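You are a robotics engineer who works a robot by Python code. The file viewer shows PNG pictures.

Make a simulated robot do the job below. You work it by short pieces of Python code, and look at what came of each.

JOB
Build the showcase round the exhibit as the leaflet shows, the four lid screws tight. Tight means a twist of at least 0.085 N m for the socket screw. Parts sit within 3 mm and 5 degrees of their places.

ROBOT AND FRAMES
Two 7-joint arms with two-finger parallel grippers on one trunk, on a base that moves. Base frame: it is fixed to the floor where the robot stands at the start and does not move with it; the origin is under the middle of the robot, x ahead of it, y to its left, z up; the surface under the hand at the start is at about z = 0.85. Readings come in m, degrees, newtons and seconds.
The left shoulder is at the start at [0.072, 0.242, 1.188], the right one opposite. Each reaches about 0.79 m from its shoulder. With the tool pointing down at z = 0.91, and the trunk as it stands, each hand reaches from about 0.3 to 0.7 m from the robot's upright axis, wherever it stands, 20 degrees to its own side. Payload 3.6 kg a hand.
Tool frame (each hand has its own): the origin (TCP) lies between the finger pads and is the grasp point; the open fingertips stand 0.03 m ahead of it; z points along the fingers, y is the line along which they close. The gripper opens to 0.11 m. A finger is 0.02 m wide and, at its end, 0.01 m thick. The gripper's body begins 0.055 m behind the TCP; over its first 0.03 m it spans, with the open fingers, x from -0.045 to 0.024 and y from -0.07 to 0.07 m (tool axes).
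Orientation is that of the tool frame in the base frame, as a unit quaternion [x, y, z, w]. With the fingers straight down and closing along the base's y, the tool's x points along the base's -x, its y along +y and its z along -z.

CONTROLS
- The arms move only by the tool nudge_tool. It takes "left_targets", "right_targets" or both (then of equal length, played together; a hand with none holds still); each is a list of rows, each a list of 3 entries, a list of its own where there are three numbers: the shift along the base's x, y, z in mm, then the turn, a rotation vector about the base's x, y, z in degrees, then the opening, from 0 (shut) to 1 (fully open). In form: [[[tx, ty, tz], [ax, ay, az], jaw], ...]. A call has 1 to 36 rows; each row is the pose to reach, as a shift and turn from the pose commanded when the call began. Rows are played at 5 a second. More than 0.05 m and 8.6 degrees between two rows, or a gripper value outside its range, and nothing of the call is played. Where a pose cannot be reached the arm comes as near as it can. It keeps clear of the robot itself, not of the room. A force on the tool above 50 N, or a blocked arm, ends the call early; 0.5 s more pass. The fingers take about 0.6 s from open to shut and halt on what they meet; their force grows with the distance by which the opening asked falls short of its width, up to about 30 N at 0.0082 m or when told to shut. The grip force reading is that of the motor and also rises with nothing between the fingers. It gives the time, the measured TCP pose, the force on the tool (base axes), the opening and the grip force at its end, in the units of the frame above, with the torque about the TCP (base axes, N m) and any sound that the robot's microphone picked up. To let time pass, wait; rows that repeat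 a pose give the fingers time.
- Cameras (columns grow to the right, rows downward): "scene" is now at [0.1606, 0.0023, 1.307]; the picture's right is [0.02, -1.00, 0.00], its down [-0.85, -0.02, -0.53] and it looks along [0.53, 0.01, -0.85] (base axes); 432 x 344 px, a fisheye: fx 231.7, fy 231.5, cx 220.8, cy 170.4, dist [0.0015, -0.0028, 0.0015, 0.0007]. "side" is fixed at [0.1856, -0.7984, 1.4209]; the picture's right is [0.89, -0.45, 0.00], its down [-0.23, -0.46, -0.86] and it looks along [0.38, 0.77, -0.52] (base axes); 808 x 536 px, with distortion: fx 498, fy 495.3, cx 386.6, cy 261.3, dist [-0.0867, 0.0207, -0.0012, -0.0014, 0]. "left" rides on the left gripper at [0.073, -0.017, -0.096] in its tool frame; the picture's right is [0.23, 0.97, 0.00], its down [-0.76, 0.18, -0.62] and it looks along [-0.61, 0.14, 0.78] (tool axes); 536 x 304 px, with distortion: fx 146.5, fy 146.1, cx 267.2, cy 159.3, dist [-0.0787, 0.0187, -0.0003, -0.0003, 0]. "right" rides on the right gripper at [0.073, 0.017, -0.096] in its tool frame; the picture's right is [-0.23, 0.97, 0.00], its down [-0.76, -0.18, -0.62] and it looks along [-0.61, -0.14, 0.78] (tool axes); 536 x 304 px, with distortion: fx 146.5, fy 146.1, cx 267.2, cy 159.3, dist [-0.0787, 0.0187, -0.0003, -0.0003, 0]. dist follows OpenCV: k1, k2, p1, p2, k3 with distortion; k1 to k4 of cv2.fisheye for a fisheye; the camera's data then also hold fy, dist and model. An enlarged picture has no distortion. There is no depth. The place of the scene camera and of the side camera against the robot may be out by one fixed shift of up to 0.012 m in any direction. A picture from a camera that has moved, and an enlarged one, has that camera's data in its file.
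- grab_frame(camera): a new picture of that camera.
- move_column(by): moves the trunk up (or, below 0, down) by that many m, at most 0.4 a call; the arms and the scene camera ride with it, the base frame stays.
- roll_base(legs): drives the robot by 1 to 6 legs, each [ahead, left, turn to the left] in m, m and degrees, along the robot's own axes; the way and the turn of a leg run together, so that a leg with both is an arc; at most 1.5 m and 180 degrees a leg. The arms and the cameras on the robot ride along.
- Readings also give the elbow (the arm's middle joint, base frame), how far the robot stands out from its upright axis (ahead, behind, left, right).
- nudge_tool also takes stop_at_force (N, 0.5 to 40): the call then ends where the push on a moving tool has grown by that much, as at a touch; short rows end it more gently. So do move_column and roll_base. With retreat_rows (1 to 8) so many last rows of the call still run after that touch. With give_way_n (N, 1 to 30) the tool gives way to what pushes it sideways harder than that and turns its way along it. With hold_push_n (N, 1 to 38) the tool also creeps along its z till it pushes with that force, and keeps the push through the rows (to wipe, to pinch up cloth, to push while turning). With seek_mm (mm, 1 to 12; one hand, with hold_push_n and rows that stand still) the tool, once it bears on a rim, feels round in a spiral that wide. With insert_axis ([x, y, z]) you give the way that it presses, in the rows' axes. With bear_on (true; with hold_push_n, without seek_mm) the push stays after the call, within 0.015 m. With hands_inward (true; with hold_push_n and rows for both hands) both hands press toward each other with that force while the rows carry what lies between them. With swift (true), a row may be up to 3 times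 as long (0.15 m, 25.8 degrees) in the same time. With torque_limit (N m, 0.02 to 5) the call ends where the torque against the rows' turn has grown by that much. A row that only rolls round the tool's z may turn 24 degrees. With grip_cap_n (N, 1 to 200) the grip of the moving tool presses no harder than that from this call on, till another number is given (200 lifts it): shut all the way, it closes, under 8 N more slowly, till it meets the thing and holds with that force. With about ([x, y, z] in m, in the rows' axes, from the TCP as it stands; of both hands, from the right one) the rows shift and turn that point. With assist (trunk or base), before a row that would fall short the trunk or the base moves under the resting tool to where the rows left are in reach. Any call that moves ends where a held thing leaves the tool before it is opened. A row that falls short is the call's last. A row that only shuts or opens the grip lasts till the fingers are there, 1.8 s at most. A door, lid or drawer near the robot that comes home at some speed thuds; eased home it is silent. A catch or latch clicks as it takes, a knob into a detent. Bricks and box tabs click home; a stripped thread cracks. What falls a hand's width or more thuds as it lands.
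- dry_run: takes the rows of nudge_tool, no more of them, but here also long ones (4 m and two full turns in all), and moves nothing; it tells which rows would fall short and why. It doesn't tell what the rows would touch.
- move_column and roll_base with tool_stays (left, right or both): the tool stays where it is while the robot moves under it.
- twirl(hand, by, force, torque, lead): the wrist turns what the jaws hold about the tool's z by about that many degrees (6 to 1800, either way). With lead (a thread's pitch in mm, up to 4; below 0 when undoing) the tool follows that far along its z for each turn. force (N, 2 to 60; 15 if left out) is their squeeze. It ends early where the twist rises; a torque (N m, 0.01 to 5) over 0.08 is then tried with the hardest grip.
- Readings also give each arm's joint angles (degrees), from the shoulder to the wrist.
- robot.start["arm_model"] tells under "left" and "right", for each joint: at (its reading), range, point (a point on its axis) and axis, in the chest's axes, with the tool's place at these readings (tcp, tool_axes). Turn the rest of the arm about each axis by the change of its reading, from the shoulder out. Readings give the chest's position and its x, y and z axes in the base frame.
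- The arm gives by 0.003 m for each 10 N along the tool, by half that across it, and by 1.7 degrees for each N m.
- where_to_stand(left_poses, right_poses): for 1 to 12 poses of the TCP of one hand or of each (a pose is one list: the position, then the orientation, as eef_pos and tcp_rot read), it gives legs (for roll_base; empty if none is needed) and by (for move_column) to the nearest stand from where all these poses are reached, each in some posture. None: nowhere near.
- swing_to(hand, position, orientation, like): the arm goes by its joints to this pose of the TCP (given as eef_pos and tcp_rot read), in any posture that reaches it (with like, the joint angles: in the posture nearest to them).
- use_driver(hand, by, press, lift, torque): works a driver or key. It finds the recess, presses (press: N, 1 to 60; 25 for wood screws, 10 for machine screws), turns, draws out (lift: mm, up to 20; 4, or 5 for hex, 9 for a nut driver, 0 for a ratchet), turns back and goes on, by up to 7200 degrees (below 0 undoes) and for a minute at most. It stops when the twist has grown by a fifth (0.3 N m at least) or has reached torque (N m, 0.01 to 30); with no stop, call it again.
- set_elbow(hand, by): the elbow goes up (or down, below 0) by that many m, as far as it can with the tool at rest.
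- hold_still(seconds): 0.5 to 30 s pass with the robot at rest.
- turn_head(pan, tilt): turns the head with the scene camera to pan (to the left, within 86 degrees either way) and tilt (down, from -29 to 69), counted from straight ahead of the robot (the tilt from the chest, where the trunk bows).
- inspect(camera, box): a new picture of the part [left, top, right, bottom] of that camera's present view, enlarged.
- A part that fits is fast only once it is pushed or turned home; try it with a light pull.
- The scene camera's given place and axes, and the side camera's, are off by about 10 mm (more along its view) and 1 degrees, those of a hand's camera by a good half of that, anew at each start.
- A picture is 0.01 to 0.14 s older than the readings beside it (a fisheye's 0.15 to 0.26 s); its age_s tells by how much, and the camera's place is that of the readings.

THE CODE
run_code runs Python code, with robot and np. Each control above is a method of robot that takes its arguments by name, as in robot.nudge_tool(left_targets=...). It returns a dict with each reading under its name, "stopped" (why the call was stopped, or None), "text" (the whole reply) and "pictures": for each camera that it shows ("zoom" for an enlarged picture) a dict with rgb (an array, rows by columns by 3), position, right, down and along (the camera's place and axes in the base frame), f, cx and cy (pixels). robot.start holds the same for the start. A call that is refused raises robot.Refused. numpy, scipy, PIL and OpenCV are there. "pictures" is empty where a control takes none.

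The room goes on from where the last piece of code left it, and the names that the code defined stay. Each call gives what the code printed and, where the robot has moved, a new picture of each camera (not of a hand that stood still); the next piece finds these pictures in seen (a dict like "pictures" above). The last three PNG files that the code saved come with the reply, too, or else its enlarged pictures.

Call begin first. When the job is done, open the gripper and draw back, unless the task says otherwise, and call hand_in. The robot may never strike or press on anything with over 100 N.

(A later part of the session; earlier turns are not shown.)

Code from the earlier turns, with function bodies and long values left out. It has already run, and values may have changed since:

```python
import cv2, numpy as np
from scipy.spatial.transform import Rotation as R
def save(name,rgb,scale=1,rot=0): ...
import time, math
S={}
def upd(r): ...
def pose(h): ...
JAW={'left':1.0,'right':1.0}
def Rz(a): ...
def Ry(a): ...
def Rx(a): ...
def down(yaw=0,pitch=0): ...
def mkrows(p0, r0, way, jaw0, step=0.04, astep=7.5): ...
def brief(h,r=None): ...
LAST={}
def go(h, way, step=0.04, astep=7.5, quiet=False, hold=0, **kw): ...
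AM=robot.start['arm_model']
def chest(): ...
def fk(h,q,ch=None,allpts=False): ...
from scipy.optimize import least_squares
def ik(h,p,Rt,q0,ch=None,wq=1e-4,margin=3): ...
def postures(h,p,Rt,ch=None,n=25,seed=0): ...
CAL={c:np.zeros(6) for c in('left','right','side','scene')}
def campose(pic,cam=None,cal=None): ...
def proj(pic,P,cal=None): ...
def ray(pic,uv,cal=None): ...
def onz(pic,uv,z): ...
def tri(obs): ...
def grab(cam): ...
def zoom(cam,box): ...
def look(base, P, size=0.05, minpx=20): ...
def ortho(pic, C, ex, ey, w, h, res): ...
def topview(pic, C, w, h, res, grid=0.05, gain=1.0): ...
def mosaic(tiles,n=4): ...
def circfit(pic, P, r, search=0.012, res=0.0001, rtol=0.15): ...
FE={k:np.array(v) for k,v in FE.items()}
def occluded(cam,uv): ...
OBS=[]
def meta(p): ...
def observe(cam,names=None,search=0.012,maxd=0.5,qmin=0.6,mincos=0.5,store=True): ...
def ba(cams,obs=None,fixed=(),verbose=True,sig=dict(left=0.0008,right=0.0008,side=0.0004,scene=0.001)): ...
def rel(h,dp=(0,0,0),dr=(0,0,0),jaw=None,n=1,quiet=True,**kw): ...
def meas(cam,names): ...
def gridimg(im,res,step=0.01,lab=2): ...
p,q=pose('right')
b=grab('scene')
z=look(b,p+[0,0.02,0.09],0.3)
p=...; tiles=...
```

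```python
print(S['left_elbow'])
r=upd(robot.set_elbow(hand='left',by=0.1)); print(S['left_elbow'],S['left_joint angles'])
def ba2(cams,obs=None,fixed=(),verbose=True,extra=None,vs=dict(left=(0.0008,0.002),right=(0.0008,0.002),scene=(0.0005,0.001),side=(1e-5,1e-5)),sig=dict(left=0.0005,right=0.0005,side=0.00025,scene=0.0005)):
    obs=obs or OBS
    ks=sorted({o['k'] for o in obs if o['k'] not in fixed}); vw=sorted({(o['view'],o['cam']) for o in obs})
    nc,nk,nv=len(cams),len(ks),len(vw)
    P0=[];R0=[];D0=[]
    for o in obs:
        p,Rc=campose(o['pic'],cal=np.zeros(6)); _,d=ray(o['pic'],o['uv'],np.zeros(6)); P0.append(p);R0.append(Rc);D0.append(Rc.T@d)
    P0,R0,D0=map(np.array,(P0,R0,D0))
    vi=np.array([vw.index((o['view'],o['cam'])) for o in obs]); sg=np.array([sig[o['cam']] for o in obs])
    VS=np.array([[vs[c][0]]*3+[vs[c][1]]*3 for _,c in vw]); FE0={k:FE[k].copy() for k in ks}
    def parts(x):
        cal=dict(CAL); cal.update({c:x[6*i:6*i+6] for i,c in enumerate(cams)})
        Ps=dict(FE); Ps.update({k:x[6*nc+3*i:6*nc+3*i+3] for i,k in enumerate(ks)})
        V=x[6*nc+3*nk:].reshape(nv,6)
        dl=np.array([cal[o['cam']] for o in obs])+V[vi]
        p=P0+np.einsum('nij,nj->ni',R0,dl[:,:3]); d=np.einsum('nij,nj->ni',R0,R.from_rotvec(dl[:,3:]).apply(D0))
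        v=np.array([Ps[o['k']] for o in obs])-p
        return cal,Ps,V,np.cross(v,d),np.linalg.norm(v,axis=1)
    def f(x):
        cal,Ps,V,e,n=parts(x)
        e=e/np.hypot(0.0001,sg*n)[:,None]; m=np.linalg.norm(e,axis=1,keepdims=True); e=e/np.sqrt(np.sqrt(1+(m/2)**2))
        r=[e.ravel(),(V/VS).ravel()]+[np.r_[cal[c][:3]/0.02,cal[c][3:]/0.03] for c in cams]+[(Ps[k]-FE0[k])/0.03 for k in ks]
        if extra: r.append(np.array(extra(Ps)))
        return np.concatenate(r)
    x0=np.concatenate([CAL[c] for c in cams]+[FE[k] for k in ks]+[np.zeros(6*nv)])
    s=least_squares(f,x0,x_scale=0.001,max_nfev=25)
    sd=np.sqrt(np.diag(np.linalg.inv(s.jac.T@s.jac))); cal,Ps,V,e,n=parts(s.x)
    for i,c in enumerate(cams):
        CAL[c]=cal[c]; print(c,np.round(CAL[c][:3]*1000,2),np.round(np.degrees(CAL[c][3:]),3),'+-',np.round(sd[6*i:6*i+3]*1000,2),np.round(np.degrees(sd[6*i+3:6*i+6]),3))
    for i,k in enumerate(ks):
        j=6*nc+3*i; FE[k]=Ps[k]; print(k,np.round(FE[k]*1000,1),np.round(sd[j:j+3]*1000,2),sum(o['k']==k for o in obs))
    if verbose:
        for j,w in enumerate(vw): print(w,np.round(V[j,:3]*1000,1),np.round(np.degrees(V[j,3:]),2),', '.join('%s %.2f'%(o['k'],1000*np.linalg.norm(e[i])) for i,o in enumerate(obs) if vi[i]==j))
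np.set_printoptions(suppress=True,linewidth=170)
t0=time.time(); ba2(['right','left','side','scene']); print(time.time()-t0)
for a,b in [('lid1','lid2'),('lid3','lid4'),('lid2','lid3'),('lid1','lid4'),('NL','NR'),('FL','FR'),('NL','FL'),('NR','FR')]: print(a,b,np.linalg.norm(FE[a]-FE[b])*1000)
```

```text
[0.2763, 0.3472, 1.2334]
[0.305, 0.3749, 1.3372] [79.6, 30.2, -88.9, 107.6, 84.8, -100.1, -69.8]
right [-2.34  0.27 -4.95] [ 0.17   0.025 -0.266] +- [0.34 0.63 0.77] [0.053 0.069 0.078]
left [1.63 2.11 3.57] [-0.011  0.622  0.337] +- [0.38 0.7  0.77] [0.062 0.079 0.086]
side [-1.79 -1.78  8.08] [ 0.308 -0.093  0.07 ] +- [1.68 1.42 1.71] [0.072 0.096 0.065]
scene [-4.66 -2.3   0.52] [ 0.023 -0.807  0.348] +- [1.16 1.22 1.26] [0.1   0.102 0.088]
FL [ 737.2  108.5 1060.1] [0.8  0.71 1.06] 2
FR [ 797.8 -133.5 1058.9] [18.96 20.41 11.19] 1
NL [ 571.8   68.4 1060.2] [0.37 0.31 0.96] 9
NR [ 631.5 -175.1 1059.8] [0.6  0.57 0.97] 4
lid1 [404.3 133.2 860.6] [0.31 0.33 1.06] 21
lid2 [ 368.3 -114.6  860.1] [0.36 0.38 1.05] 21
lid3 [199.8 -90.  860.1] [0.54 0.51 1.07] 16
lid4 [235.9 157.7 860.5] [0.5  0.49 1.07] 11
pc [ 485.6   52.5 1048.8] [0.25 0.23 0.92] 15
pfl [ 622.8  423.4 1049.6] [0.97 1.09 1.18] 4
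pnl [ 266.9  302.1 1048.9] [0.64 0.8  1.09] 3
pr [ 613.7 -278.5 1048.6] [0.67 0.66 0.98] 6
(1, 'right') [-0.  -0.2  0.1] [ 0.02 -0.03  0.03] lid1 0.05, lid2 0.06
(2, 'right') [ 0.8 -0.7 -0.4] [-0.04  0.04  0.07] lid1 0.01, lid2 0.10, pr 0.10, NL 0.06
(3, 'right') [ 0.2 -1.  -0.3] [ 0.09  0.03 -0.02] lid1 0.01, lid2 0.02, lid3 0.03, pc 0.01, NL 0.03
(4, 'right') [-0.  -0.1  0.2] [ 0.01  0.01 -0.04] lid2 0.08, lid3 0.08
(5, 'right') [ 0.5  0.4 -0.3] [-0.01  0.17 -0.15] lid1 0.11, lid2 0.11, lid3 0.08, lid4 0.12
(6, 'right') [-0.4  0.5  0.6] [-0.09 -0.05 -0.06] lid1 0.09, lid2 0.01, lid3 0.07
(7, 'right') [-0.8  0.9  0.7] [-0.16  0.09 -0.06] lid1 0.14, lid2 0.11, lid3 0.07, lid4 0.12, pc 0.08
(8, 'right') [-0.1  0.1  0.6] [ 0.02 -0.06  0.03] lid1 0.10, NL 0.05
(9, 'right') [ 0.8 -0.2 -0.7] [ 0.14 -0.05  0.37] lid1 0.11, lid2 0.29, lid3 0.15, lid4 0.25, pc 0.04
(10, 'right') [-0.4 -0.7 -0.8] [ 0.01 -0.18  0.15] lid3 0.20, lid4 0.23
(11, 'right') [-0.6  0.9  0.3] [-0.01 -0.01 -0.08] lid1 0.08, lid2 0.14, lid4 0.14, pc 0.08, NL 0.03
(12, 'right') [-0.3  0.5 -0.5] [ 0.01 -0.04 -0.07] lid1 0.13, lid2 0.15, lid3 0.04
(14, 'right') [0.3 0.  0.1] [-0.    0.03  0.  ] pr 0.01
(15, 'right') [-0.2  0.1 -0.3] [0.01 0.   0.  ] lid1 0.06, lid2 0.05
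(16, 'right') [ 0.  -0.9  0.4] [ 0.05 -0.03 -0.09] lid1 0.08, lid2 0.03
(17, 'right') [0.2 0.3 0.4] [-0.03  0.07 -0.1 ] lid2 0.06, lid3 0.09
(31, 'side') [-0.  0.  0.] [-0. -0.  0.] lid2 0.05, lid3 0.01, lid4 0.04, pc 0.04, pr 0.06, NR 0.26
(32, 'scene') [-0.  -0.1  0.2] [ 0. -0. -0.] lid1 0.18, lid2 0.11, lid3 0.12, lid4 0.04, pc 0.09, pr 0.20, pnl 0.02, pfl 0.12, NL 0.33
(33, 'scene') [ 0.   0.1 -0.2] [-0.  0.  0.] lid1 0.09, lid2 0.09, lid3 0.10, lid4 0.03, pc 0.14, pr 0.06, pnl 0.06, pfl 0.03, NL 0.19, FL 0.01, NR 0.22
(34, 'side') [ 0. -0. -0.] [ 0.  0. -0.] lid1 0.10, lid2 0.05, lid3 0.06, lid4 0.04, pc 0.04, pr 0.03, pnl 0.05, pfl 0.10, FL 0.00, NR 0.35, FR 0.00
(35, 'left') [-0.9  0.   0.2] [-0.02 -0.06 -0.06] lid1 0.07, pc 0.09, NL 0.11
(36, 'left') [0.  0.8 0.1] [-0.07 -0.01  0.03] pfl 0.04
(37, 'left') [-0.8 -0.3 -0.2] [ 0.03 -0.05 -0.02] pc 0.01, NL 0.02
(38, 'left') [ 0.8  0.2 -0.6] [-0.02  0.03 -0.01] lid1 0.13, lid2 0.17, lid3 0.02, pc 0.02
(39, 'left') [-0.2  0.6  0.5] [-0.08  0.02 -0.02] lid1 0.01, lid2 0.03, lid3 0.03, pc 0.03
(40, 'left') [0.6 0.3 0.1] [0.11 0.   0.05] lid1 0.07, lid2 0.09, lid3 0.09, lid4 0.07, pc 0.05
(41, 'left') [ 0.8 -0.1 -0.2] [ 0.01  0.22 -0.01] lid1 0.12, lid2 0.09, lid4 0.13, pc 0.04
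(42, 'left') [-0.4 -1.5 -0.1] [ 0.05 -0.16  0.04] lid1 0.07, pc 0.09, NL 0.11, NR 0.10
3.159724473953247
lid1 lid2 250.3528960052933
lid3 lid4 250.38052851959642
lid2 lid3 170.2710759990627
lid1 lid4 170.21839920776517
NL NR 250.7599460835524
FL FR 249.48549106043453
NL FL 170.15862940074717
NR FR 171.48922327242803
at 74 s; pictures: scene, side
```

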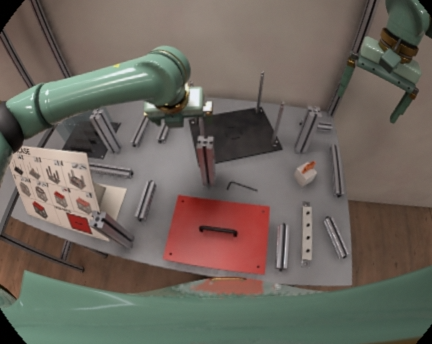

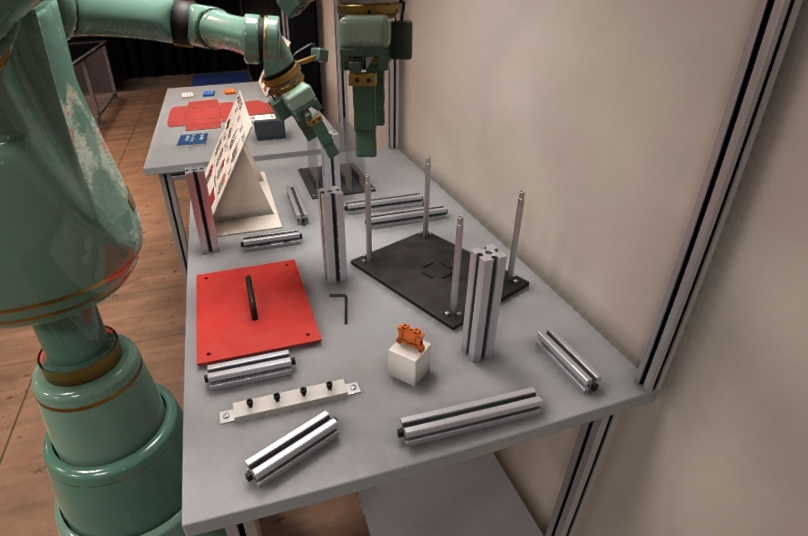

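```python
def rect(Ps,a,b,c,d,s=0.0001):
    # a-b long, a-d short; c opposite a
    A,B,C,D=[Ps[k] for k in(a,b,c,d)]
    return list(np.r_[np.linalg.norm(B-A)-0.25,np.linalg.norm(D-A)-0.17,(B-A)@(D-A)/0.25,(A+C-B-D),A[2]-B[2],A[2]-D[2]]/s)
def extra(Ps): return rect(Ps,'lid1','lid2','lid3','lid4')+rect(Ps,'NL','NR','FR','FL')+[(Ps['pc'][2]-Ps[k][2])/0.0001 for k in('pr','pnl','pfl')]
go('left',[([0.48,0.14,1.25],down(-150)),([0.45,0.36,1.33],down(-60))]); print(S['left_joint angles'],S['left_elbow'])
tiles=observe('scene',maxd=1.5,search=0.004,mincos=0.25,qmin=0.33)+observe('side',maxd=1.5,search=0.004,mincos=0.25,qmin=0.33)
ba2(['right','left','side','scene'],extra=extra,verbose=False)
SC=grab('scene'); SD=grab('side')
def two(P,size,cams=None):
    return [look(b,P,size) for b in (cams or (SC,SD))]
# side elevations: vertical plane through the centre post
tl=[]
for P,s in [([0.4856,0.0525,0.86],0.08),([0.27,-0.18,0.865],0.17),([0.51,-0.29,0.89],0.12)]:
    for z in two(P,s): tl.append(z['rgb'])
save('a',mosaic(tl,2))
```

```text
left p [0.4499 0.3586 1.3286] z [ 0.001 -0.005 -1.   ] yaw -60.0 F [-0.6, 0.2, -0.3] T [-0.03, 0.0, 0.01] op 0.1101 gf 0.1 stop None
[120.9, 58.6, -107.9, 93.6, 145.8, -118.8, 13.7] [0.1987, 0.4917, 1.4743]
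right [-2.28  0.18 -4.76] [ 0.157  0.023 -0.256] +- [0.33 0.63 0.75] [0.049 0.068 0.076]
left [1.58 1.95 3.76] [-0.024  0.62   0.34 ] +- [0.37 0.68 0.74] [0.06  0.077 0.083]
side [-2.8  -3.14  9.27] [ 0.246 -0.046  0.053] +- [1.41 0.9  0.68] [0.031 0.08  0.049]
scene [-4.8  -2.57  1.2 ] [ 0.    -0.8    0.322] +- [0.93 0.86 0.89] [0.067 0.081 0.081]
FL [ 736.9  108.6 1060. ] [0.31 0.49 0.92] 4
FR [ 796.2 -134.3 1059.9] [0.41 0.58 0.92] 3
NL [ 571.7   68.3 1060. ] [0.28 0.29 0.91] 11
NR [ 631.  -174.6 1060. ] [0.44 0.36 0.91] 6
lid1 [404.4 132.9 860.8] [0.29 0.25 0.91] 23
lid2 [ 368.3 -114.4  860.7] [0.33 0.27 0.91] 23
lid3 [200.1 -89.9 860.7] [0.33 0.45 0.91] 18
lid4 [236.2 157.5 860.7] [0.32 0.41 0.91] 13
pc [ 485.5   52.4 1048.9] [0.23 0.22 0.9 ] 17
pfl [ 623.1  423.4 1048.9] [0.73 0.6  0.9 ] 5
pnl [ 267.3  301.6 1048.9] [0.5  0.47 0.9 ] 5
pr [ 613.3 -277.9 1048.9] [0.55 0.37 0.9 ] 8
at 78 s; pictures: scene, left, side, a.png
```

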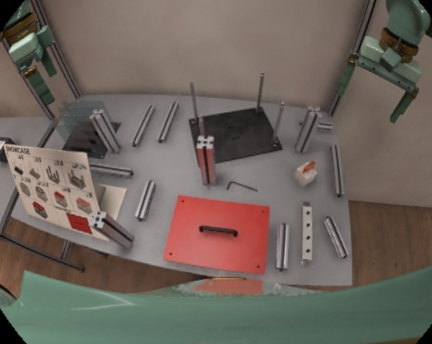

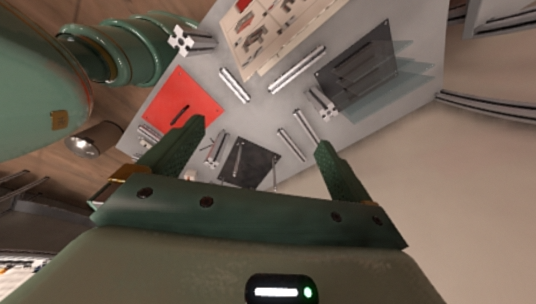

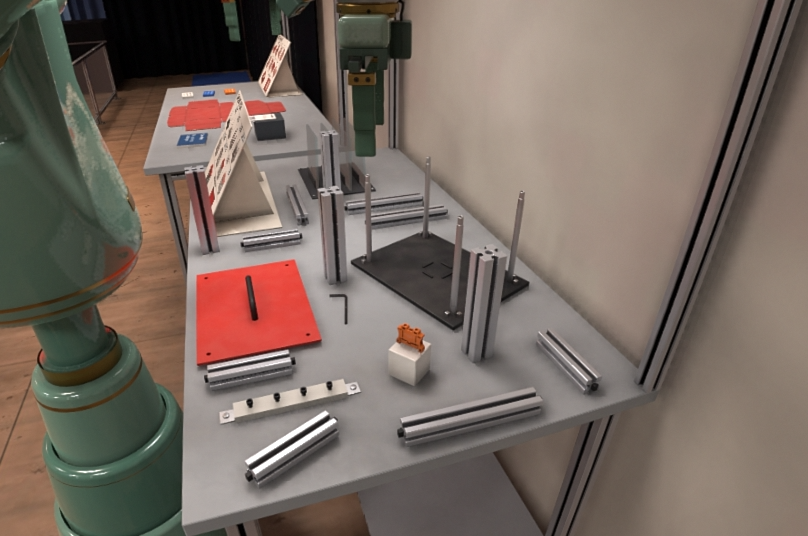

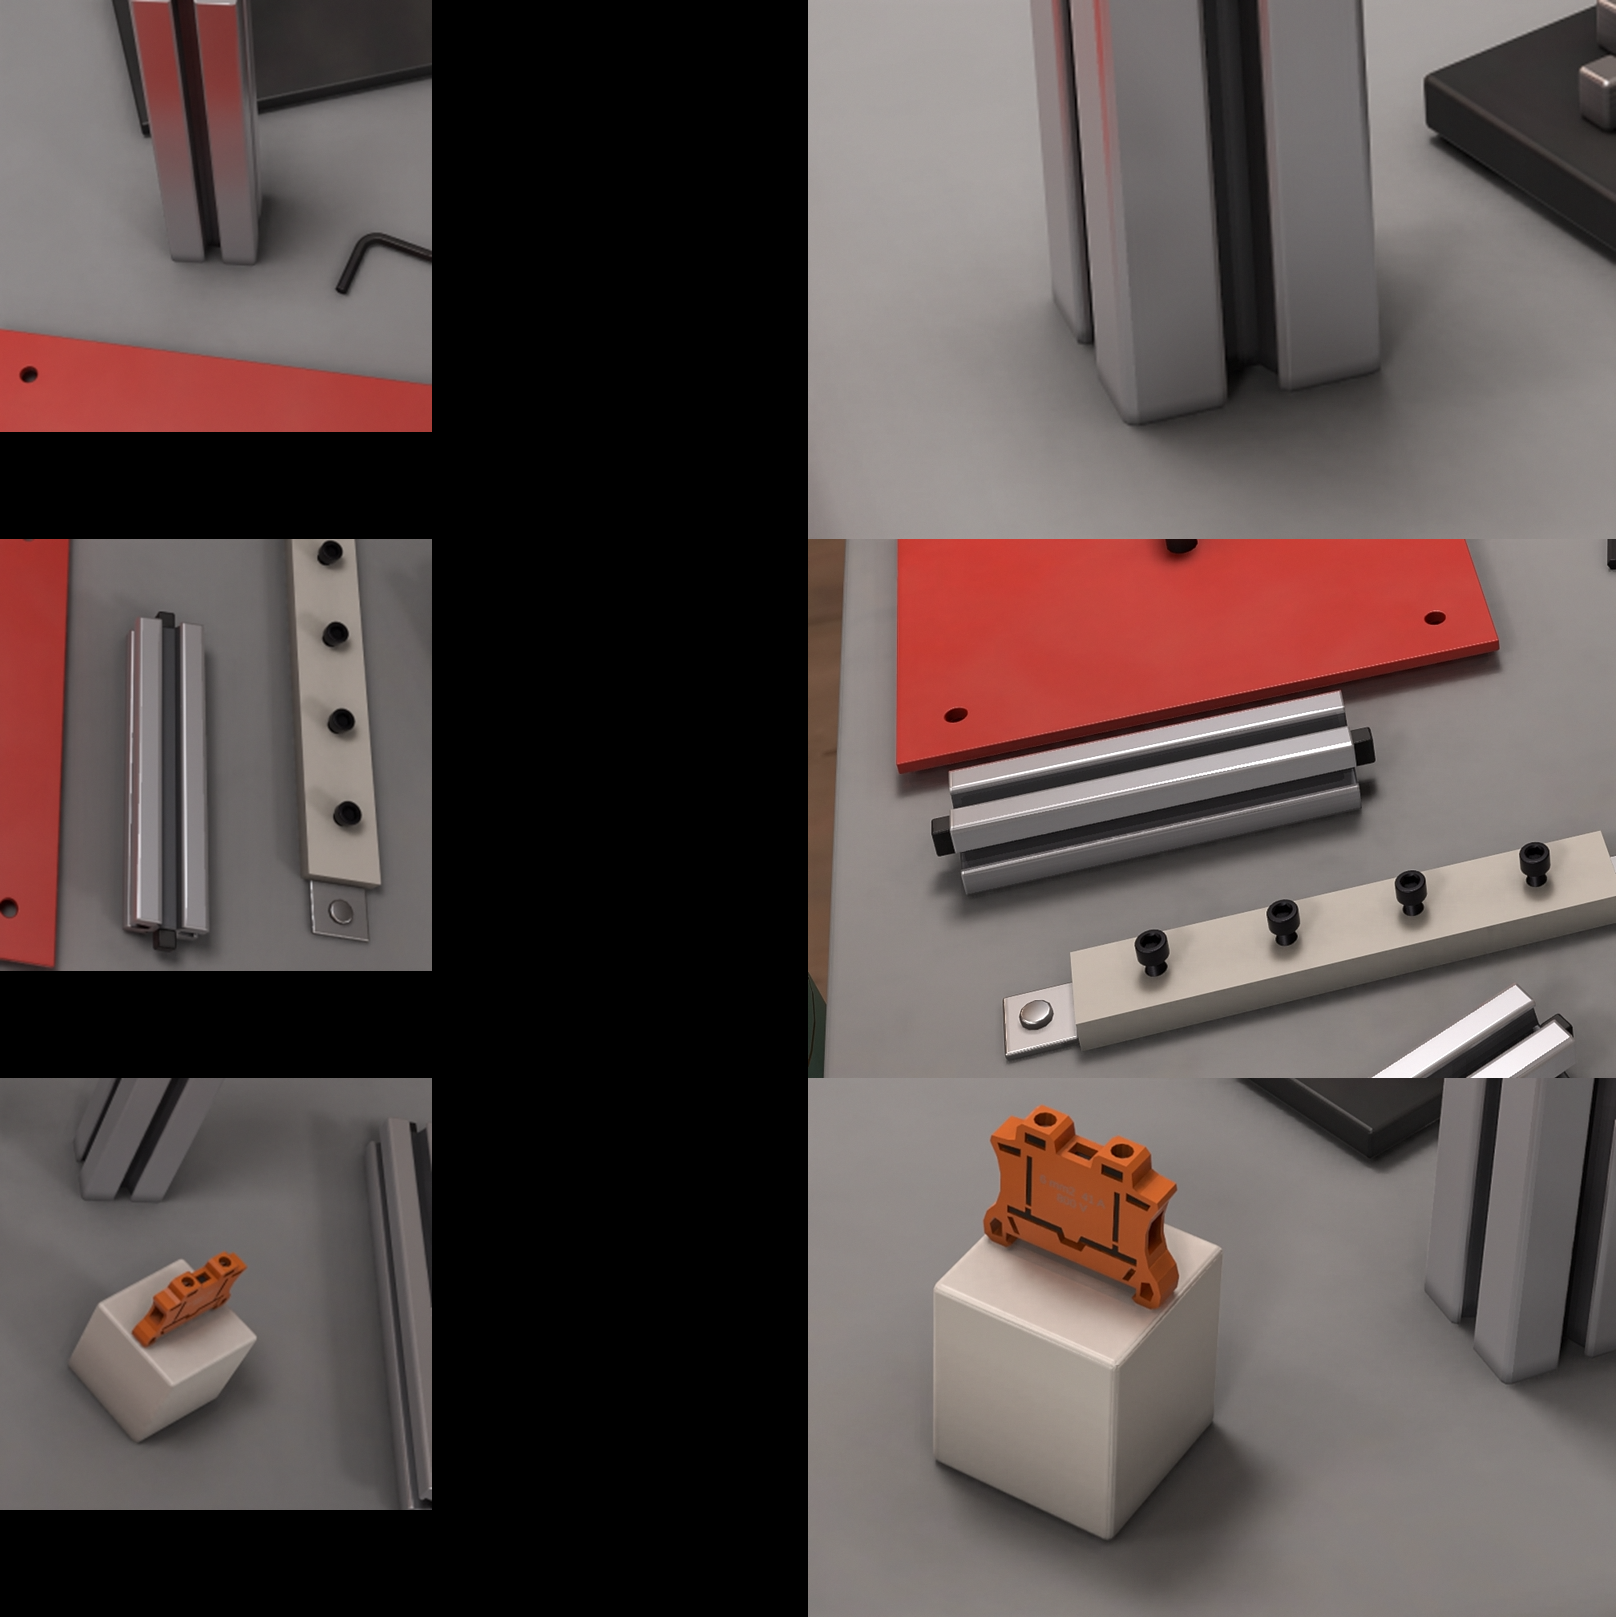

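```python
Z=[two(P,s) for P,s in [([0.4856,0.0525,0.86],0.08),([0.27,-0.18,0.865],0.17),([0.51,-0.29,0.89],0.12)]]
def T(i,a,b): 
    X,e=tri([(Z[i][0],(a[0],a[1]-539*i)),(Z[i][1],(b[0]-808,b[1]-539*i))]); print(np.round(X*1000,1),e); return X
print('post foot'); T(0,(257,264),(1132,424))
print('plate corner top,bottom'); T(0,(145,125),(1425,80)); T(0,(147,134),(1426,128))
print('rail top corners'); T(1,(141,618),(1341,691)); T(1,(137,921),(950,771)); T(1,(204,624),(1352,741)); T(1,(206,931),(953,825))
print('screws'); 
for a,b in [((348,814),(1152,938)),((342,721),(1282,908)),((337,634),(1410,879)),((331,552),(1534,850))]: T(1,a,b)
print('strip'); T(1,(308,877),(1072,952)); T(1,(381,885),(1077,1017))
print('cube'); E=[T(2,a,b) for a,b in [((175,1384),(1116,1366)),((100,1303),(935,1289)),((256,1337),(1221,1248)),((138,1442),(1110,1539)),((69,1363),(935,1461))]]
print(np.linalg.norm(E[1]-E[0]),np.linalg.norm(E[2]-E[0]))
T(2,(188,1282),(1122,1151)); T(2,(225,1262),(1045,1119));T(2,(188,1282),(1045,1119)); T(2,(225,1262),(1122,1151))
print('post r foot'); T(2,(166,1200),(1508,1382))
```

```text
post foot
[464.9  33.  850. ] [0.1, 0.1]
plate corner top,bottom
[535.5  87.9 861.1] [0.2, 0.2]
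[535.4  87.8 852.6] [0.46, 0.46]
rail top corners
[ 320.5 -159.1  878.3] [0.26, 0.26]
[ 193.1 -139.6  878.2] [0.2, 0.2]
[ 316.6 -186.8  879.9] [0.25, 0.25]
[ 189.6 -167.   879.1] [0.49, 0.49]
screws
[ 236.3 -237.   872.4] [0.45, 0.45]
[ 275.5 -242.8  872.5] [0.39, 0.39]
[ 314.9 -249.   872.6] [0.54, 0.54]
[ 354.5 -254.6  872.5] [0.6, 0.6]
strip
[ 213.4 -219.1  860. ] [0.76, 0.76]
[ 209.6 -248.4  862.5] [0.52, 0.52]
cube
[ 485.8 -274.3  871.8] [10.19, 10.19]
[ 482.3 -235.5  892.5] [19.19, 19.19]
[ 492.1 -297.3  916.6] [17.41, 17.41]
[ 485.8 -273.9  815.5] [10.55, 10.55]
[ 482.7 -236.4  837.7] [19.8, 19.8]
0.0441142858264522 0.050710796127368014
[ 496.7 -264.2  929.5] [4.11, 4.11]
[ 480.7 -268.3  954.1] [3.96, 3.96]
[ 483.5 -257.4  942.1] [0.01, 0.01]
[ 493.6 -275.2  942. ] [0.03, 0.03]
post r foot
[ 592.1 -298.2  851.7] [0.23, 0.23]
at 78 s; pictures: 349_zoom.png, 350_zoom.png, 351_zoom.png
```

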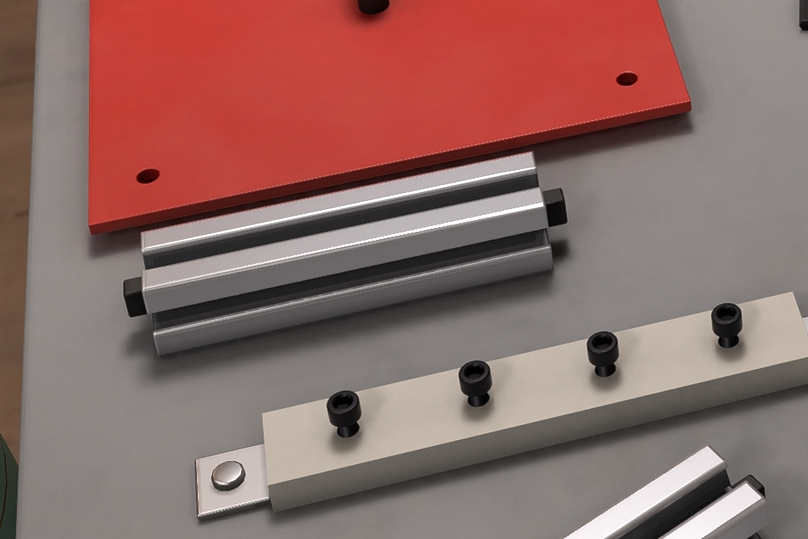

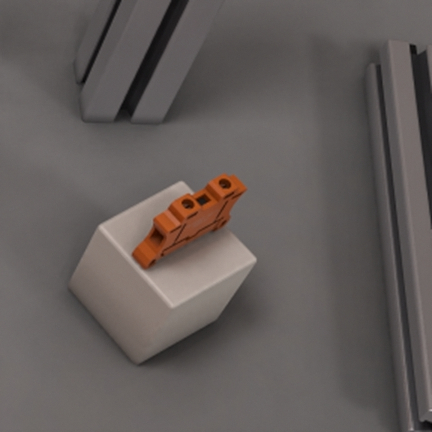

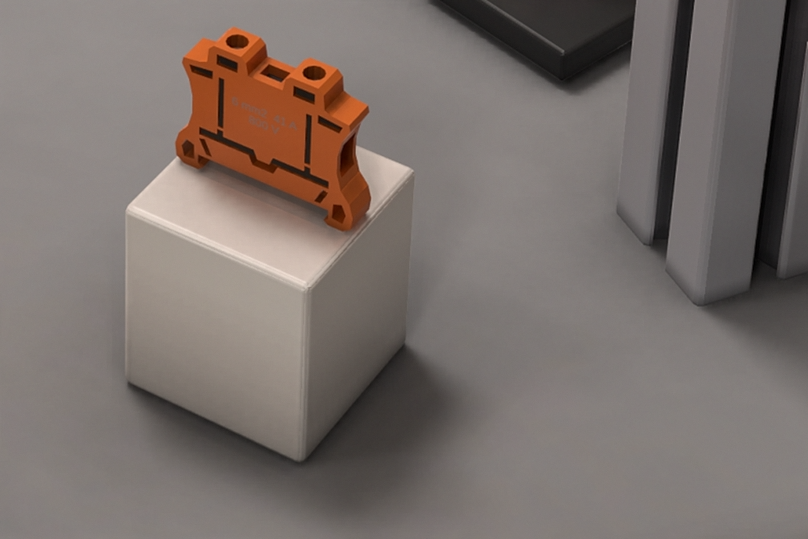

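```python
E=[T(2,a,b) for a,b in [((175,1384),(935,1289)),((256,1337),(1116,1366)),((183,1260),(1221,1248)),((138,1442),(935,1461))]]
print(np.linalg.norm(E[1]-E[0]),np.linalg.norm(E[2]-E[1]),(E[0]+E[2])/2,np.degrees(np.arctan2(*(E[1]-E[0])[[1,0]])),np.degrees(np.arctan2(*(E[2]-E[1])[[1,0]])))
ZT=0.849
zs=[zoom('scene',b) for b in([40,90,140,190],[110,90,210,190],[110,160,210,260],[190,80,290,180],[260,95,360,195],[260,180,360,280],[180,180,280,280])]
C=[0.52,0.10,0.879]
im=topview(SC,C,1.15,0.72,0.0008,grid=0)
for z in zs:
    i=topview(z,C,1.15,0.72,0.0008,grid=0); m=cv2.erode((i.sum(2)>0).astype(np.uint8),np.ones((7,7)))>0; im[m]=i[m]
g=topview({**SC,'rgb':SC['rgb']*0},C,1.15,0.72,0.0008)
save('a',np.clip(im.astype(int)+g,0,255))
```

```text
[ 455.5 -258.4  903.7] [0.46, 0.46]
[ 479.9 -299.1  903. ] [0.04, 0.04]
[ 521.1 -275.5  903.4] [0.19, 0.19]
[ 455.5 -258.3  850.1] [0.34, 0.34]
0.04752375851209953 0.047496773598443134 [ 0.48829279 -0.26692286  0.90351468] -59.01468759355307 29.810891452406445
at 78 s; pictures: a.png
```

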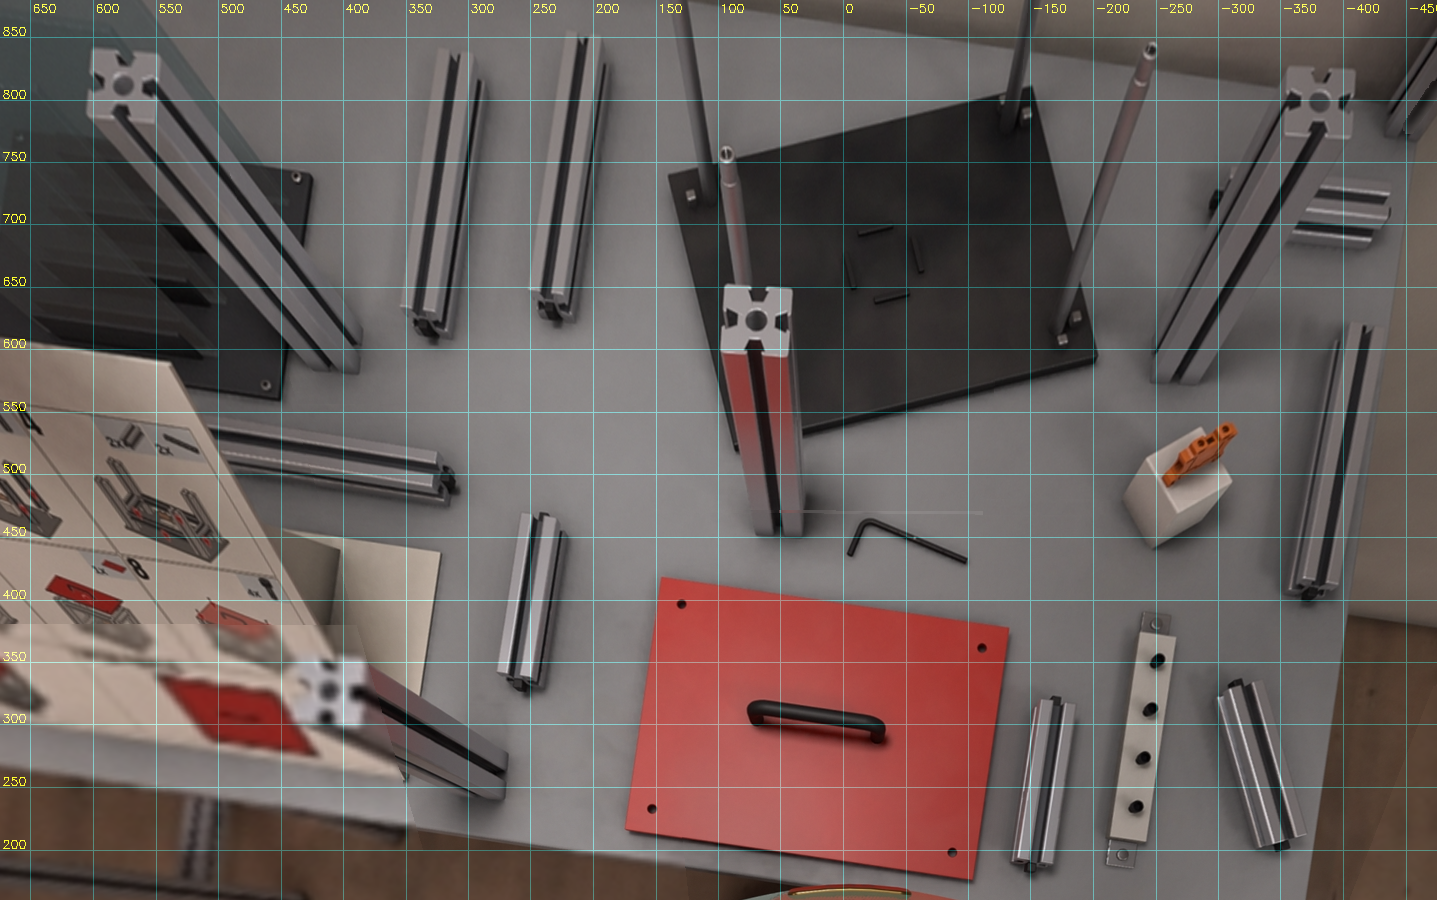

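```python
SD=grab('side')
# plane through the robot's axis, square to the side camera's level view
pc_,_=campose(SD); d=np.array([0,0,0])-pc_; d[2]=0; d/=np.linalg.norm(d); ex=np.array([d[1],-d[0],0])
im=ortho(SD,[0,0,0.9],ex,[0,0,1],0.6,1.2,0.00125)
a=gridimg(im,0.00125,0.05,2)
L=grab('left'); z=zoom('left',[0,0,200,150])
t=topview(z,[0.1,0.0,0.849],0.8,0.6,0.001)
save('a',a); save('b',t); save('c',z['rgb'],2)
```

```text
at 78 s; pictures: a.png, b.png, c.png
```

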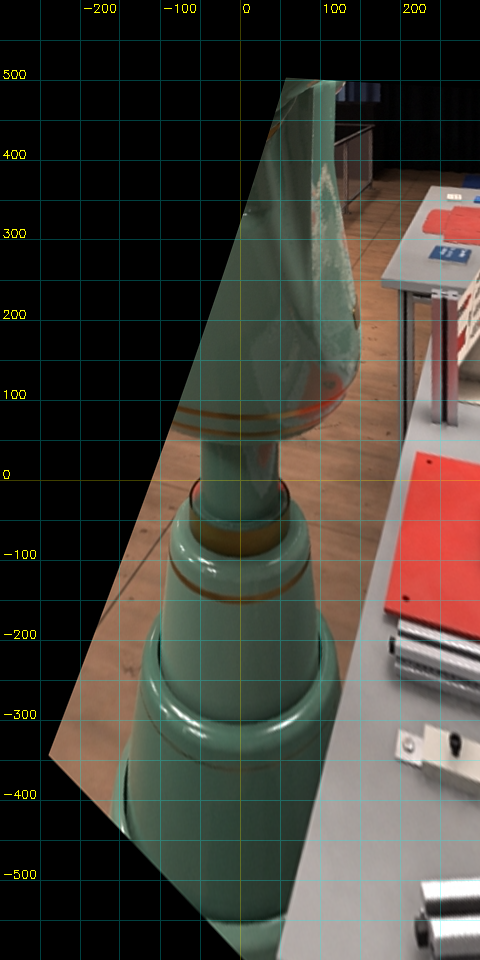

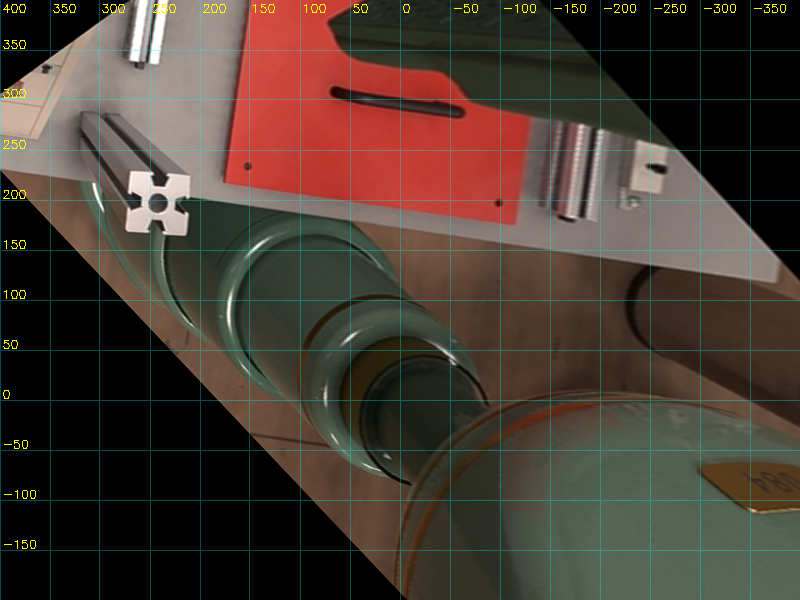

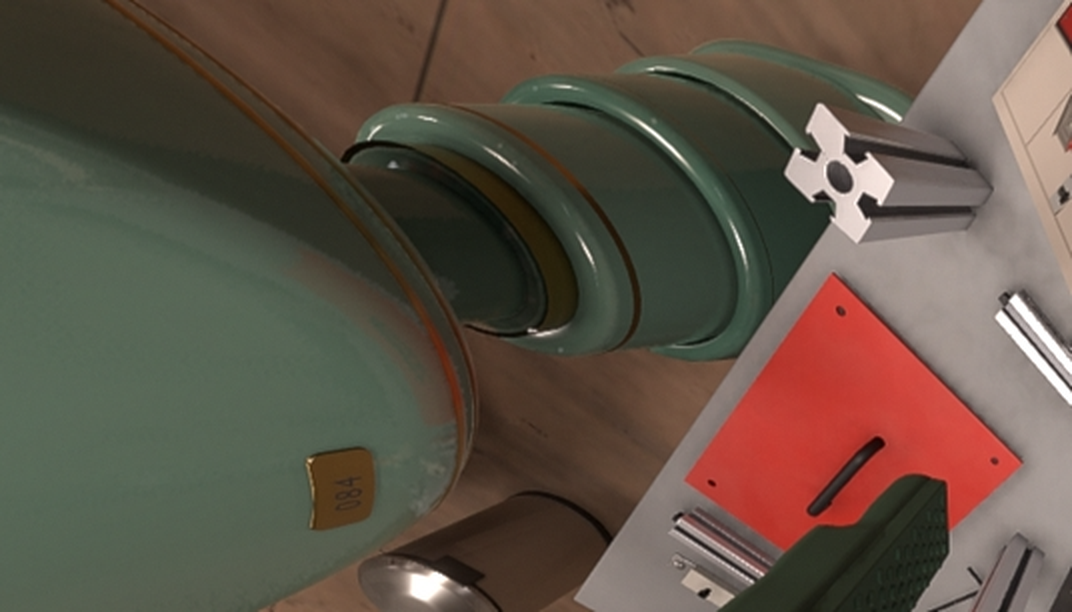

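```python
CEN=(FE['NL']+FE['NR']+FE['FL']+FE['FR'])/4
eb=(FE['FL']+FE['FR']-FE['NL']-FE['NR']); eb[2]=0; eb/=np.linalg.norm(eb); ea=np.array([-eb[1],eb[0],0]); YAW0=np.degrees(np.arctan2(eb[1],eb[0])); print(CEN,YAW0)
def SP(b,a,z): return np.array([CEN[0],CEN[1],0])+b*eb+a*ea+[0,0,z]
def chest_at(x,y,hd,z):
    cx=np.interp(z,[1.19,1.206,1.406,1.45],[0.053,0.0468,0.0102,0.002]); pt=np.interp(z,[1.19,1.206,1.406,1.45],[8.3,7.5,1.3,0])
    return np.array([x,y,z])+Rz(hd).apply([cx,0,0]),(Rz(hd)*Ry(pt)).as_matrix()
for h in('left','right'):
    pts=fk(h,[90,0,0,2,0,0,0],allpts=True)[2]; print(np.linalg.norm(pts[5]-pts[1]))
def reach(h,P,ch):
    sh=ch[0]+ch[1]@np.array(AM[h]['point'][1]); return np.linalg.norm(np.array(P)+[0,0,0.19]-sh)
tests={'FRhi':SP(.085,-.125,1.25),'FRlo':SP(.085,-.125,1.04),'FLhi':SP(.085,.125,1.25),'FLlo':SP(.085,.125,1.04),'Frail':SP(.085,0,.89),'Rrail':SP(0,-.125,.95),'Lrail':SP(0,.125,.95),'NLhi':SP(-.085,.125,1.25),'NRhi':SP(-.085,-.125,1.25)}
for h,st in [('right',(0.075,0.08,50,1.35)),('right',(0.075,0.08,60,1.35)),('right',(0.075,0.08,50,1.30)),('right',(0.07,0.0,60,1.33)),('left',(0.05,-0.12,-55,1.33)),('left',(0.06,-0.05,-60,1.33)),('left',(0.07,0.0,-70,1.33))]:
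    ch=chest_at(*st); print(h,st,{k:round(reach(h,P,ch),3) for k,P in tests.items()})
```

```text
[ 0.68395584 -0.03301911  1.05995698] 13.710871550065223
0.6009754837835307
0.6009475094582517
right (0.075, 0.08, 50, 1.35) {'FRhi': np.float64(0.526), 'FRlo': np.float64(0.531), 'FLhi': np.float64(0.485), 'FLlo': np.float64(0.491), 'Frail': np.float64(0.552), 'Rrail': np.float64(0.488), 'Lrail': np.float64(0.444), 'NLhi': np.float64(0.321), 'NRhi': np.float64(0.38)}
right (0.075, 0.08, 60, 1.35) {'FRhi': np.float64(0.516), 'FRlo': np.float64(0.522), 'FLhi': np.float64(0.457), 'FLlo': np.float64(0.463), 'Frail': np.float64(0.535), 'Rrail': np.float64(0.483), 'Lrail': np.float64(0.418), 'NLhi': np.float64(0.292), 'NRhi': np.float64(0.378)}
right (0.075, 0.08, 50, 1.3) {'FRhi': np.float64(0.533), 'FRlo': np.float64(0.518), 'FLhi': np.float64(0.489), 'FLlo': np.float64(0.474), 'Frail': np.float64(0.523), 'Rrail': np.float64(0.465), 'Lrail': np.float64(0.415), 'NLhi': np.float64(0.331), 'NRhi': np.float64(0.392)}
right (0.07, 0.0, 60, 1.33) {'FRhi': np.float64(0.51), 'FRlo': np.float64(0.507), 'FLhi': np.float64(0.489), 'FLlo': np.float64(0.486), 'Frail': np.float64(0.532), 'Rrail': np.float64(0.459), 'Lrail': np.float64(0.436), 'NLhi': np.float64(0.329), 'NRhi': np.float64(0.36)}
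left (0.05, -0.12, -55, 1.33) {'FRhi': np.float64(0.548), 'FRlo': np.float64(0.545), 'FLhi': np.float64(0.494), 'FLlo': np.float64(0.491), 'Frail': np.float64(0.553), 'Rrail': np.float64(0.499), 'Lrail': np.float64(0.439), 'NLhi': np.float64(0.33), 'NRhi': np.float64(0.407)}
left (0.06, -0.05, -60, 1.33) {'FRhi': np.float64(0.544), 'FRlo': np.float64(0.541), 'FLhi': np.float64(0.466), 'FLlo': np.float64(0.463), 'Frail': np.float64(0.539), 'Rrail': np.float64(0.5), 'Lrail': np.float64(0.413), 'NLhi': np.float64(0.304), 'NRhi': np.float64(0.414)}
left (0.07, 0.0, -70, 1.33) {'FRhi': np.float64(0.527), 'FRlo': np.float64(0.525), 'FLhi': np.float64(0.444), 'FLlo': np.float64(0.442), 'Frail': np.float64(0.521), 'Rrail': np.float64(0.486), 'Lrail': np.float64(0.394), 'NLhi': np.float64(0.284), 'NRhi': np.float64(0.401)}
at 78 s; pictures: none, as the robot has not moved
```

```python
def basepose(): return np.array(S['robot x, y, heading'],float)
def drive(x,y,hd,first='turn',**kw):
    bx,by,bh=basepose(); legs=[]
    if first=='turn':
        if abs(hd-bh)>0.5: legs.append([0,0,float(hd-bh)])
        d=Rz(-hd).apply([x-bx,y-by,0])
        if np.hypot(d[0],d[1])>0.003: legs.append([float(d[0]),float(d[1]),0])
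    else:
        d=Rz(-bh).apply([x-bx,y-by,0])
        if np.hypot(d[0],d[1])>0.003: legs.append([float(d[0]),float(d[1]),0])
        if abs(hd-bh)>0.5: legs.append([0,0,float(hd-bh)])
    r=upd(robot.roll_base(legs=legs,**kw)); LAST['r']=r; print('base',S['robot x, y, heading'],r['stopped']); return r
r=drive(0.0,0.0,50); r=drive(0.06,0.04,50); print(r['text'])
r=upd(robot.turn_head(pan=-55,tilt=45))
```

```text
base [-0.0063, 0.0003, 50.0] None
base [0.0646, 0.04, 50.2] None
clock: 82.2
left_eef_pos: [0.0759, 0.6149, 1.3299]
left_tcp_rot: [0.086, 0.996, -0.001, 0.003]
left_wrist_force: [-0.6, 0.4, 0.1]
left_torque: [0.0, 0.02, -0.04]
left_opening: 0.1101
left_grasp_force: 0.1
left_joint angles: [121.0, 58.6, -107.9, 93.6, 145.9, -118.9, 13.8]
left_elbow: [-0.1878, 0.5059, 1.4786]
right_eef_pos: [0.5481, 0.185, 1.2823]
right_tcp_rot: [-0.172, 0.985, 0.002, 0.004]
right_wrist_force: [0.0, -0.2, -0.6]
right_torque: [-0.01, 0.0, 0.0]
right_opening: 0.1104
right_grasp_force: 0.1
right_joint angles: [121.1, 54.8, -113.7, 108.6, -106.7, 103.4, -132.3]
right_elbow: [0.5734, -0.1043, 1.4837]
trunk travel left (down, up): [-0.508, 0.255]
robot x, y, heading: [0.0646, 0.04, 50.2]
stands out: [0.515, 0.311, 0.565, 0.555]
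chest position: [0.0717, 0.0473, 1.3947]
chest axes: [[0.6384, 0.7693, -0.0246], [-0.7695, 0.6386, -0.0004], [0.0154, 0.0192, 0.9997]]
head pan, tilt: [0.0, 57.9]
at 84 s; pictures: scene, right, left, side
```

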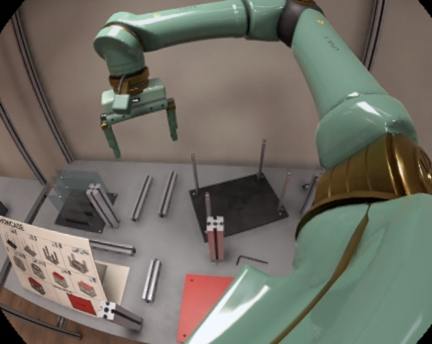

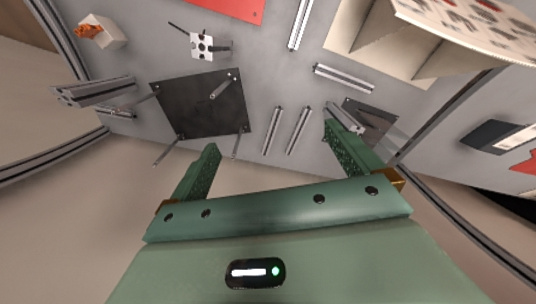

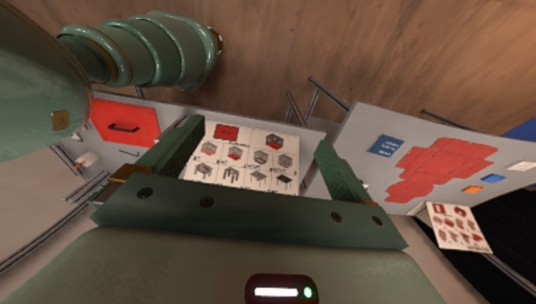

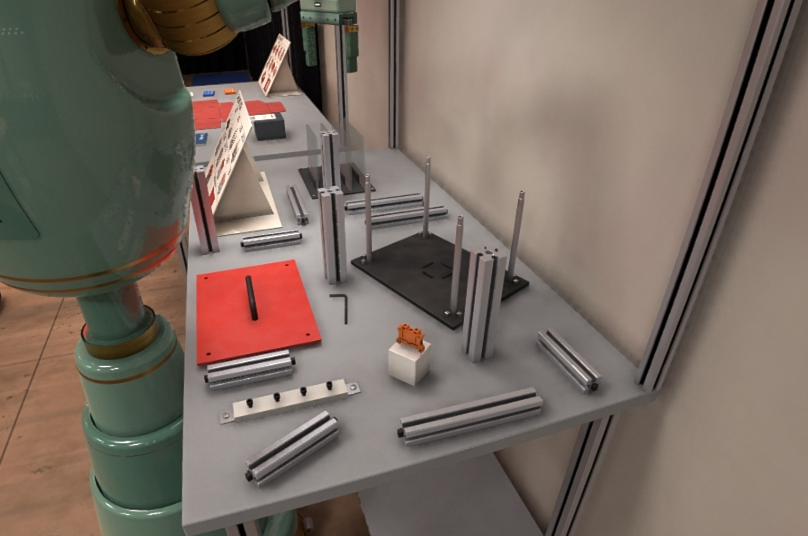

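```python
def campose(pic,cam=None,cal=None):
    cam=cam or pic.get('cam')
    Rc=np.array([pic['right'],pic['down'],pic['along']],float).T
    U,_,Vt=np.linalg.svd(Rc); Rc=U@Vt
    p=np.array(pic['position'],float)
    d=cal if cal is not None else CAL[cam]+pic.get('dv',0)
    return p+Rc@d[:3], Rc@R.from_rotvec(d[3:6]).as_matrix()
_look=look
def look(base,P,size=0.05,minpx=20):
    z=_look(base,P,size,minpx)
    if 'dv' in base: z['dv']=base['dv']
    return z
def solveview(cam,obs,sp=0.0012,sr=0.002,verbose=True):
    def f(v):
        r=[]
        for o in obs:
            p,d=ray(o['pic'],o['uv'],CAL[cam]+v); w=FE[o['k']]-p
            e=np.cross(w,d)/np.hypot(0.0001,0.0004*np.linalg.norm(w)); r.append(e/np.sqrt(np.sqrt(1+(np.linalg.norm(e)/2)**2)))
        return np.concatenate(r+[v[:3]/sp,v[3:]/sr])
    s=least_squares(f,np.zeros(6),x_scale=0.001); v=s.x
    if verbose:
        Rc=campose(obs[0]['pic'])[1]; res=[]
        for o in obs:
            p,d=ray(o['pic'],o['uv'],CAL[cam]+v); res.append('%s %.2f'%(o['k'],1000*np.linalg.norm(np.cross(FE[o['k']]-p,d))))
        print(cam,'view shift',np.round(Rc@v[:3]*1000,2),'turn',np.round(np.degrees(Rc@v[3:]),2),res)
    return v
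def locate(cam,names=None,search=0.005,qmin=0.4,store=False,mincos=0.35,maxd=None,**kw):
    LAST['tiles']=observe(cam,names,search=search,qmin=qmin,store=store,mincos=mincos,maxd=maxd or (0.55 if cam in('left','right') else 1.5)); obs=list(LAST['obs'].values())
    b=grab(cam)
    if obs: b['dv']=solveview(cam,obs,**kw)
    else: print(cam,'no landmarks')
    return b
b=locate('right',search=0.01,sp=0.005,sr=0.005); t=LAST['tiles']; b=locate('scene',search=0.01,sp=0.005,sr=0.005); t+=LAST['tiles']
save('a',mosaic(t,9))
```

```text
right view shift [-0.83  0.39 -0.14] turn [0.09 0.01 0.  ] ['lid1 0.14', 'pc 0.06', 'NL 0.13', 'FL 0.07', 'NR 0.24', 'FR 0.10']
scene view shift [-0.26  0.61 -0.1 ] turn [0.02 0.03 0.09] ['lid1 0.06', 'lid4 0.01', 'pc 0.10', 'pnl 0.05', 'pfl 0.06', 'NL 0.21', 'FL 0.02', 'NR 0.31', 'FR 0.05']
at 84 s; pictures: a.png
```

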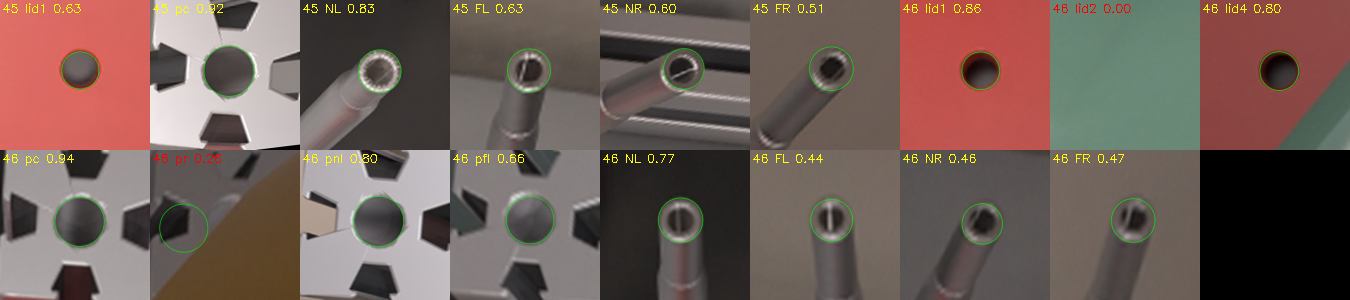

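```python
def segdist(P,A,B):
    d=B-A; t=np.clip(((P-A)@d)/(d@d),0,1); return np.linalg.norm(P-(A+t[...,None]*d),axis=-1)
def obstacles():
    pts=[]
    for k,(xy,ztop,r) in OBST.items():
        for z in np.arange(0.86,ztop+0.001,0.02).tolist()+[ztop]: pts.append((xy[0],xy[1],z,r,k))
    return pts
OBST={k:(FE[k][:2],1.06,0.006) for k in('NL','NR','FL','FR')}
OBST.update({k:(FE[k][:2],1.049,0.028) for k in('pc','pr','pnl','pfl')})
for i,t in enumerate(np.linspace(0,1,8)): OBST['leaf%d'%i]=(np.array([0.36,0.335])*(1-t)+np.array([0.42,0.72])*t,1.13,0.03)
def armclear(h,q=None,ch=None):
    q=S[h+'_joint angles'] if q is None else q
    p,Rt,pts,axs=fk(h,q,ch,True); O=obstacles(); X=np.array([o[:3] for o in O]); r=np.array([o[3] for o in O]); out=[]
    for nm,A,B,rad in[('upper',pts[1],pts[3],0.06),('fore',pts[3],pts[5],0.05),('wrist',pts[5],p-0.11*Rt[:,2],0.045)]:
        d=segdist(X,A,B)-r-rad; i=d.argmin(); out.append((nm,O[i][4],round(float(d[i]),3)))
    return out
def predict(h,way,n=4):
    q=np.array(S[h+'_joint angles'],float); p0,r0=pose(h)
    for p,r in way:
        p=np.array(p,float); rv=(r*r0.inv()).as_rotvec(); worst=9;em=0
        for t in np.linspace(0,1,n+1)[1:]:
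            q,e=ik(h,p0+(p-p0)*t,R.from_rotvec(rv*t)*r0,q); c=armclear(h,q); em=max(em,e)
            m=min(c,key=lambda x:x[2])
            if m[2]<worst: worst=m[2]; wm=m
        print(np.round(p,3),np.round(q),'err %.4f'%em,wm); p0,r0=p,r
predict('right',[(SP(0.04,0,1.15),down(YAW0))])
go('right',[(SP(0.04,0,1.15),down(YAW0))]); print(S['right_joint angles'],armclear('right'))
b=locate('right',store=True); t=LAST['tiles']
def plateview(b,P,size,res,step=0.005,gain=1.5,lab=2):
    z=look(b,P,size*1.3); im=ortho(z,P,-ea,eb,size,size,res); return gridimg(np.clip(im*float(gain),0,255).astype(np.uint8),res,step,lab)
save('a',plateview(b,SP(0,0,0.863),0.09,0.0001,gain=2))
save('b',mosaic([plateview(b,SP(bb,aa,0.867),0.06,0.000125) for bb,aa in[(-.085,.125),(-.085,-.125)]]+[plateview(b,SP(bb,aa,1.06),0.03,0.0000625,0.001,5,) if 0 else plateview(b,SP(bb,aa,1.06),0.03,0.0000625,0.002,1) for bb,aa in[(-.085,.125),(-.085,-.125)]],2))
```

```text
[ 0.723 -0.024  1.15 ] [ 115.   84. -126.   92. -116.   93. -164.] err 0.0000 ('wrist', 'FL', 0.189)
right p [ 0.7231 -0.0233  1.1508] z [ 0.002 -0.002 -1.   ] yaw 14.0 F [-0.4, 0.2, -0.5] T [-0.03, 0.0, 0.0] op 0.1104 gf 0.2 stop None
[113.0, 84.3, -123.5, 91.8, -116.2, 93.1, -164.7] [('upper', 'pr', 0.271), ('fore', 'FR', 0.254), ('wrist', 'FR', 0.189)]
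right no landmarks
at 86 s; pictures: scene, right, side, a.png, b.png
```

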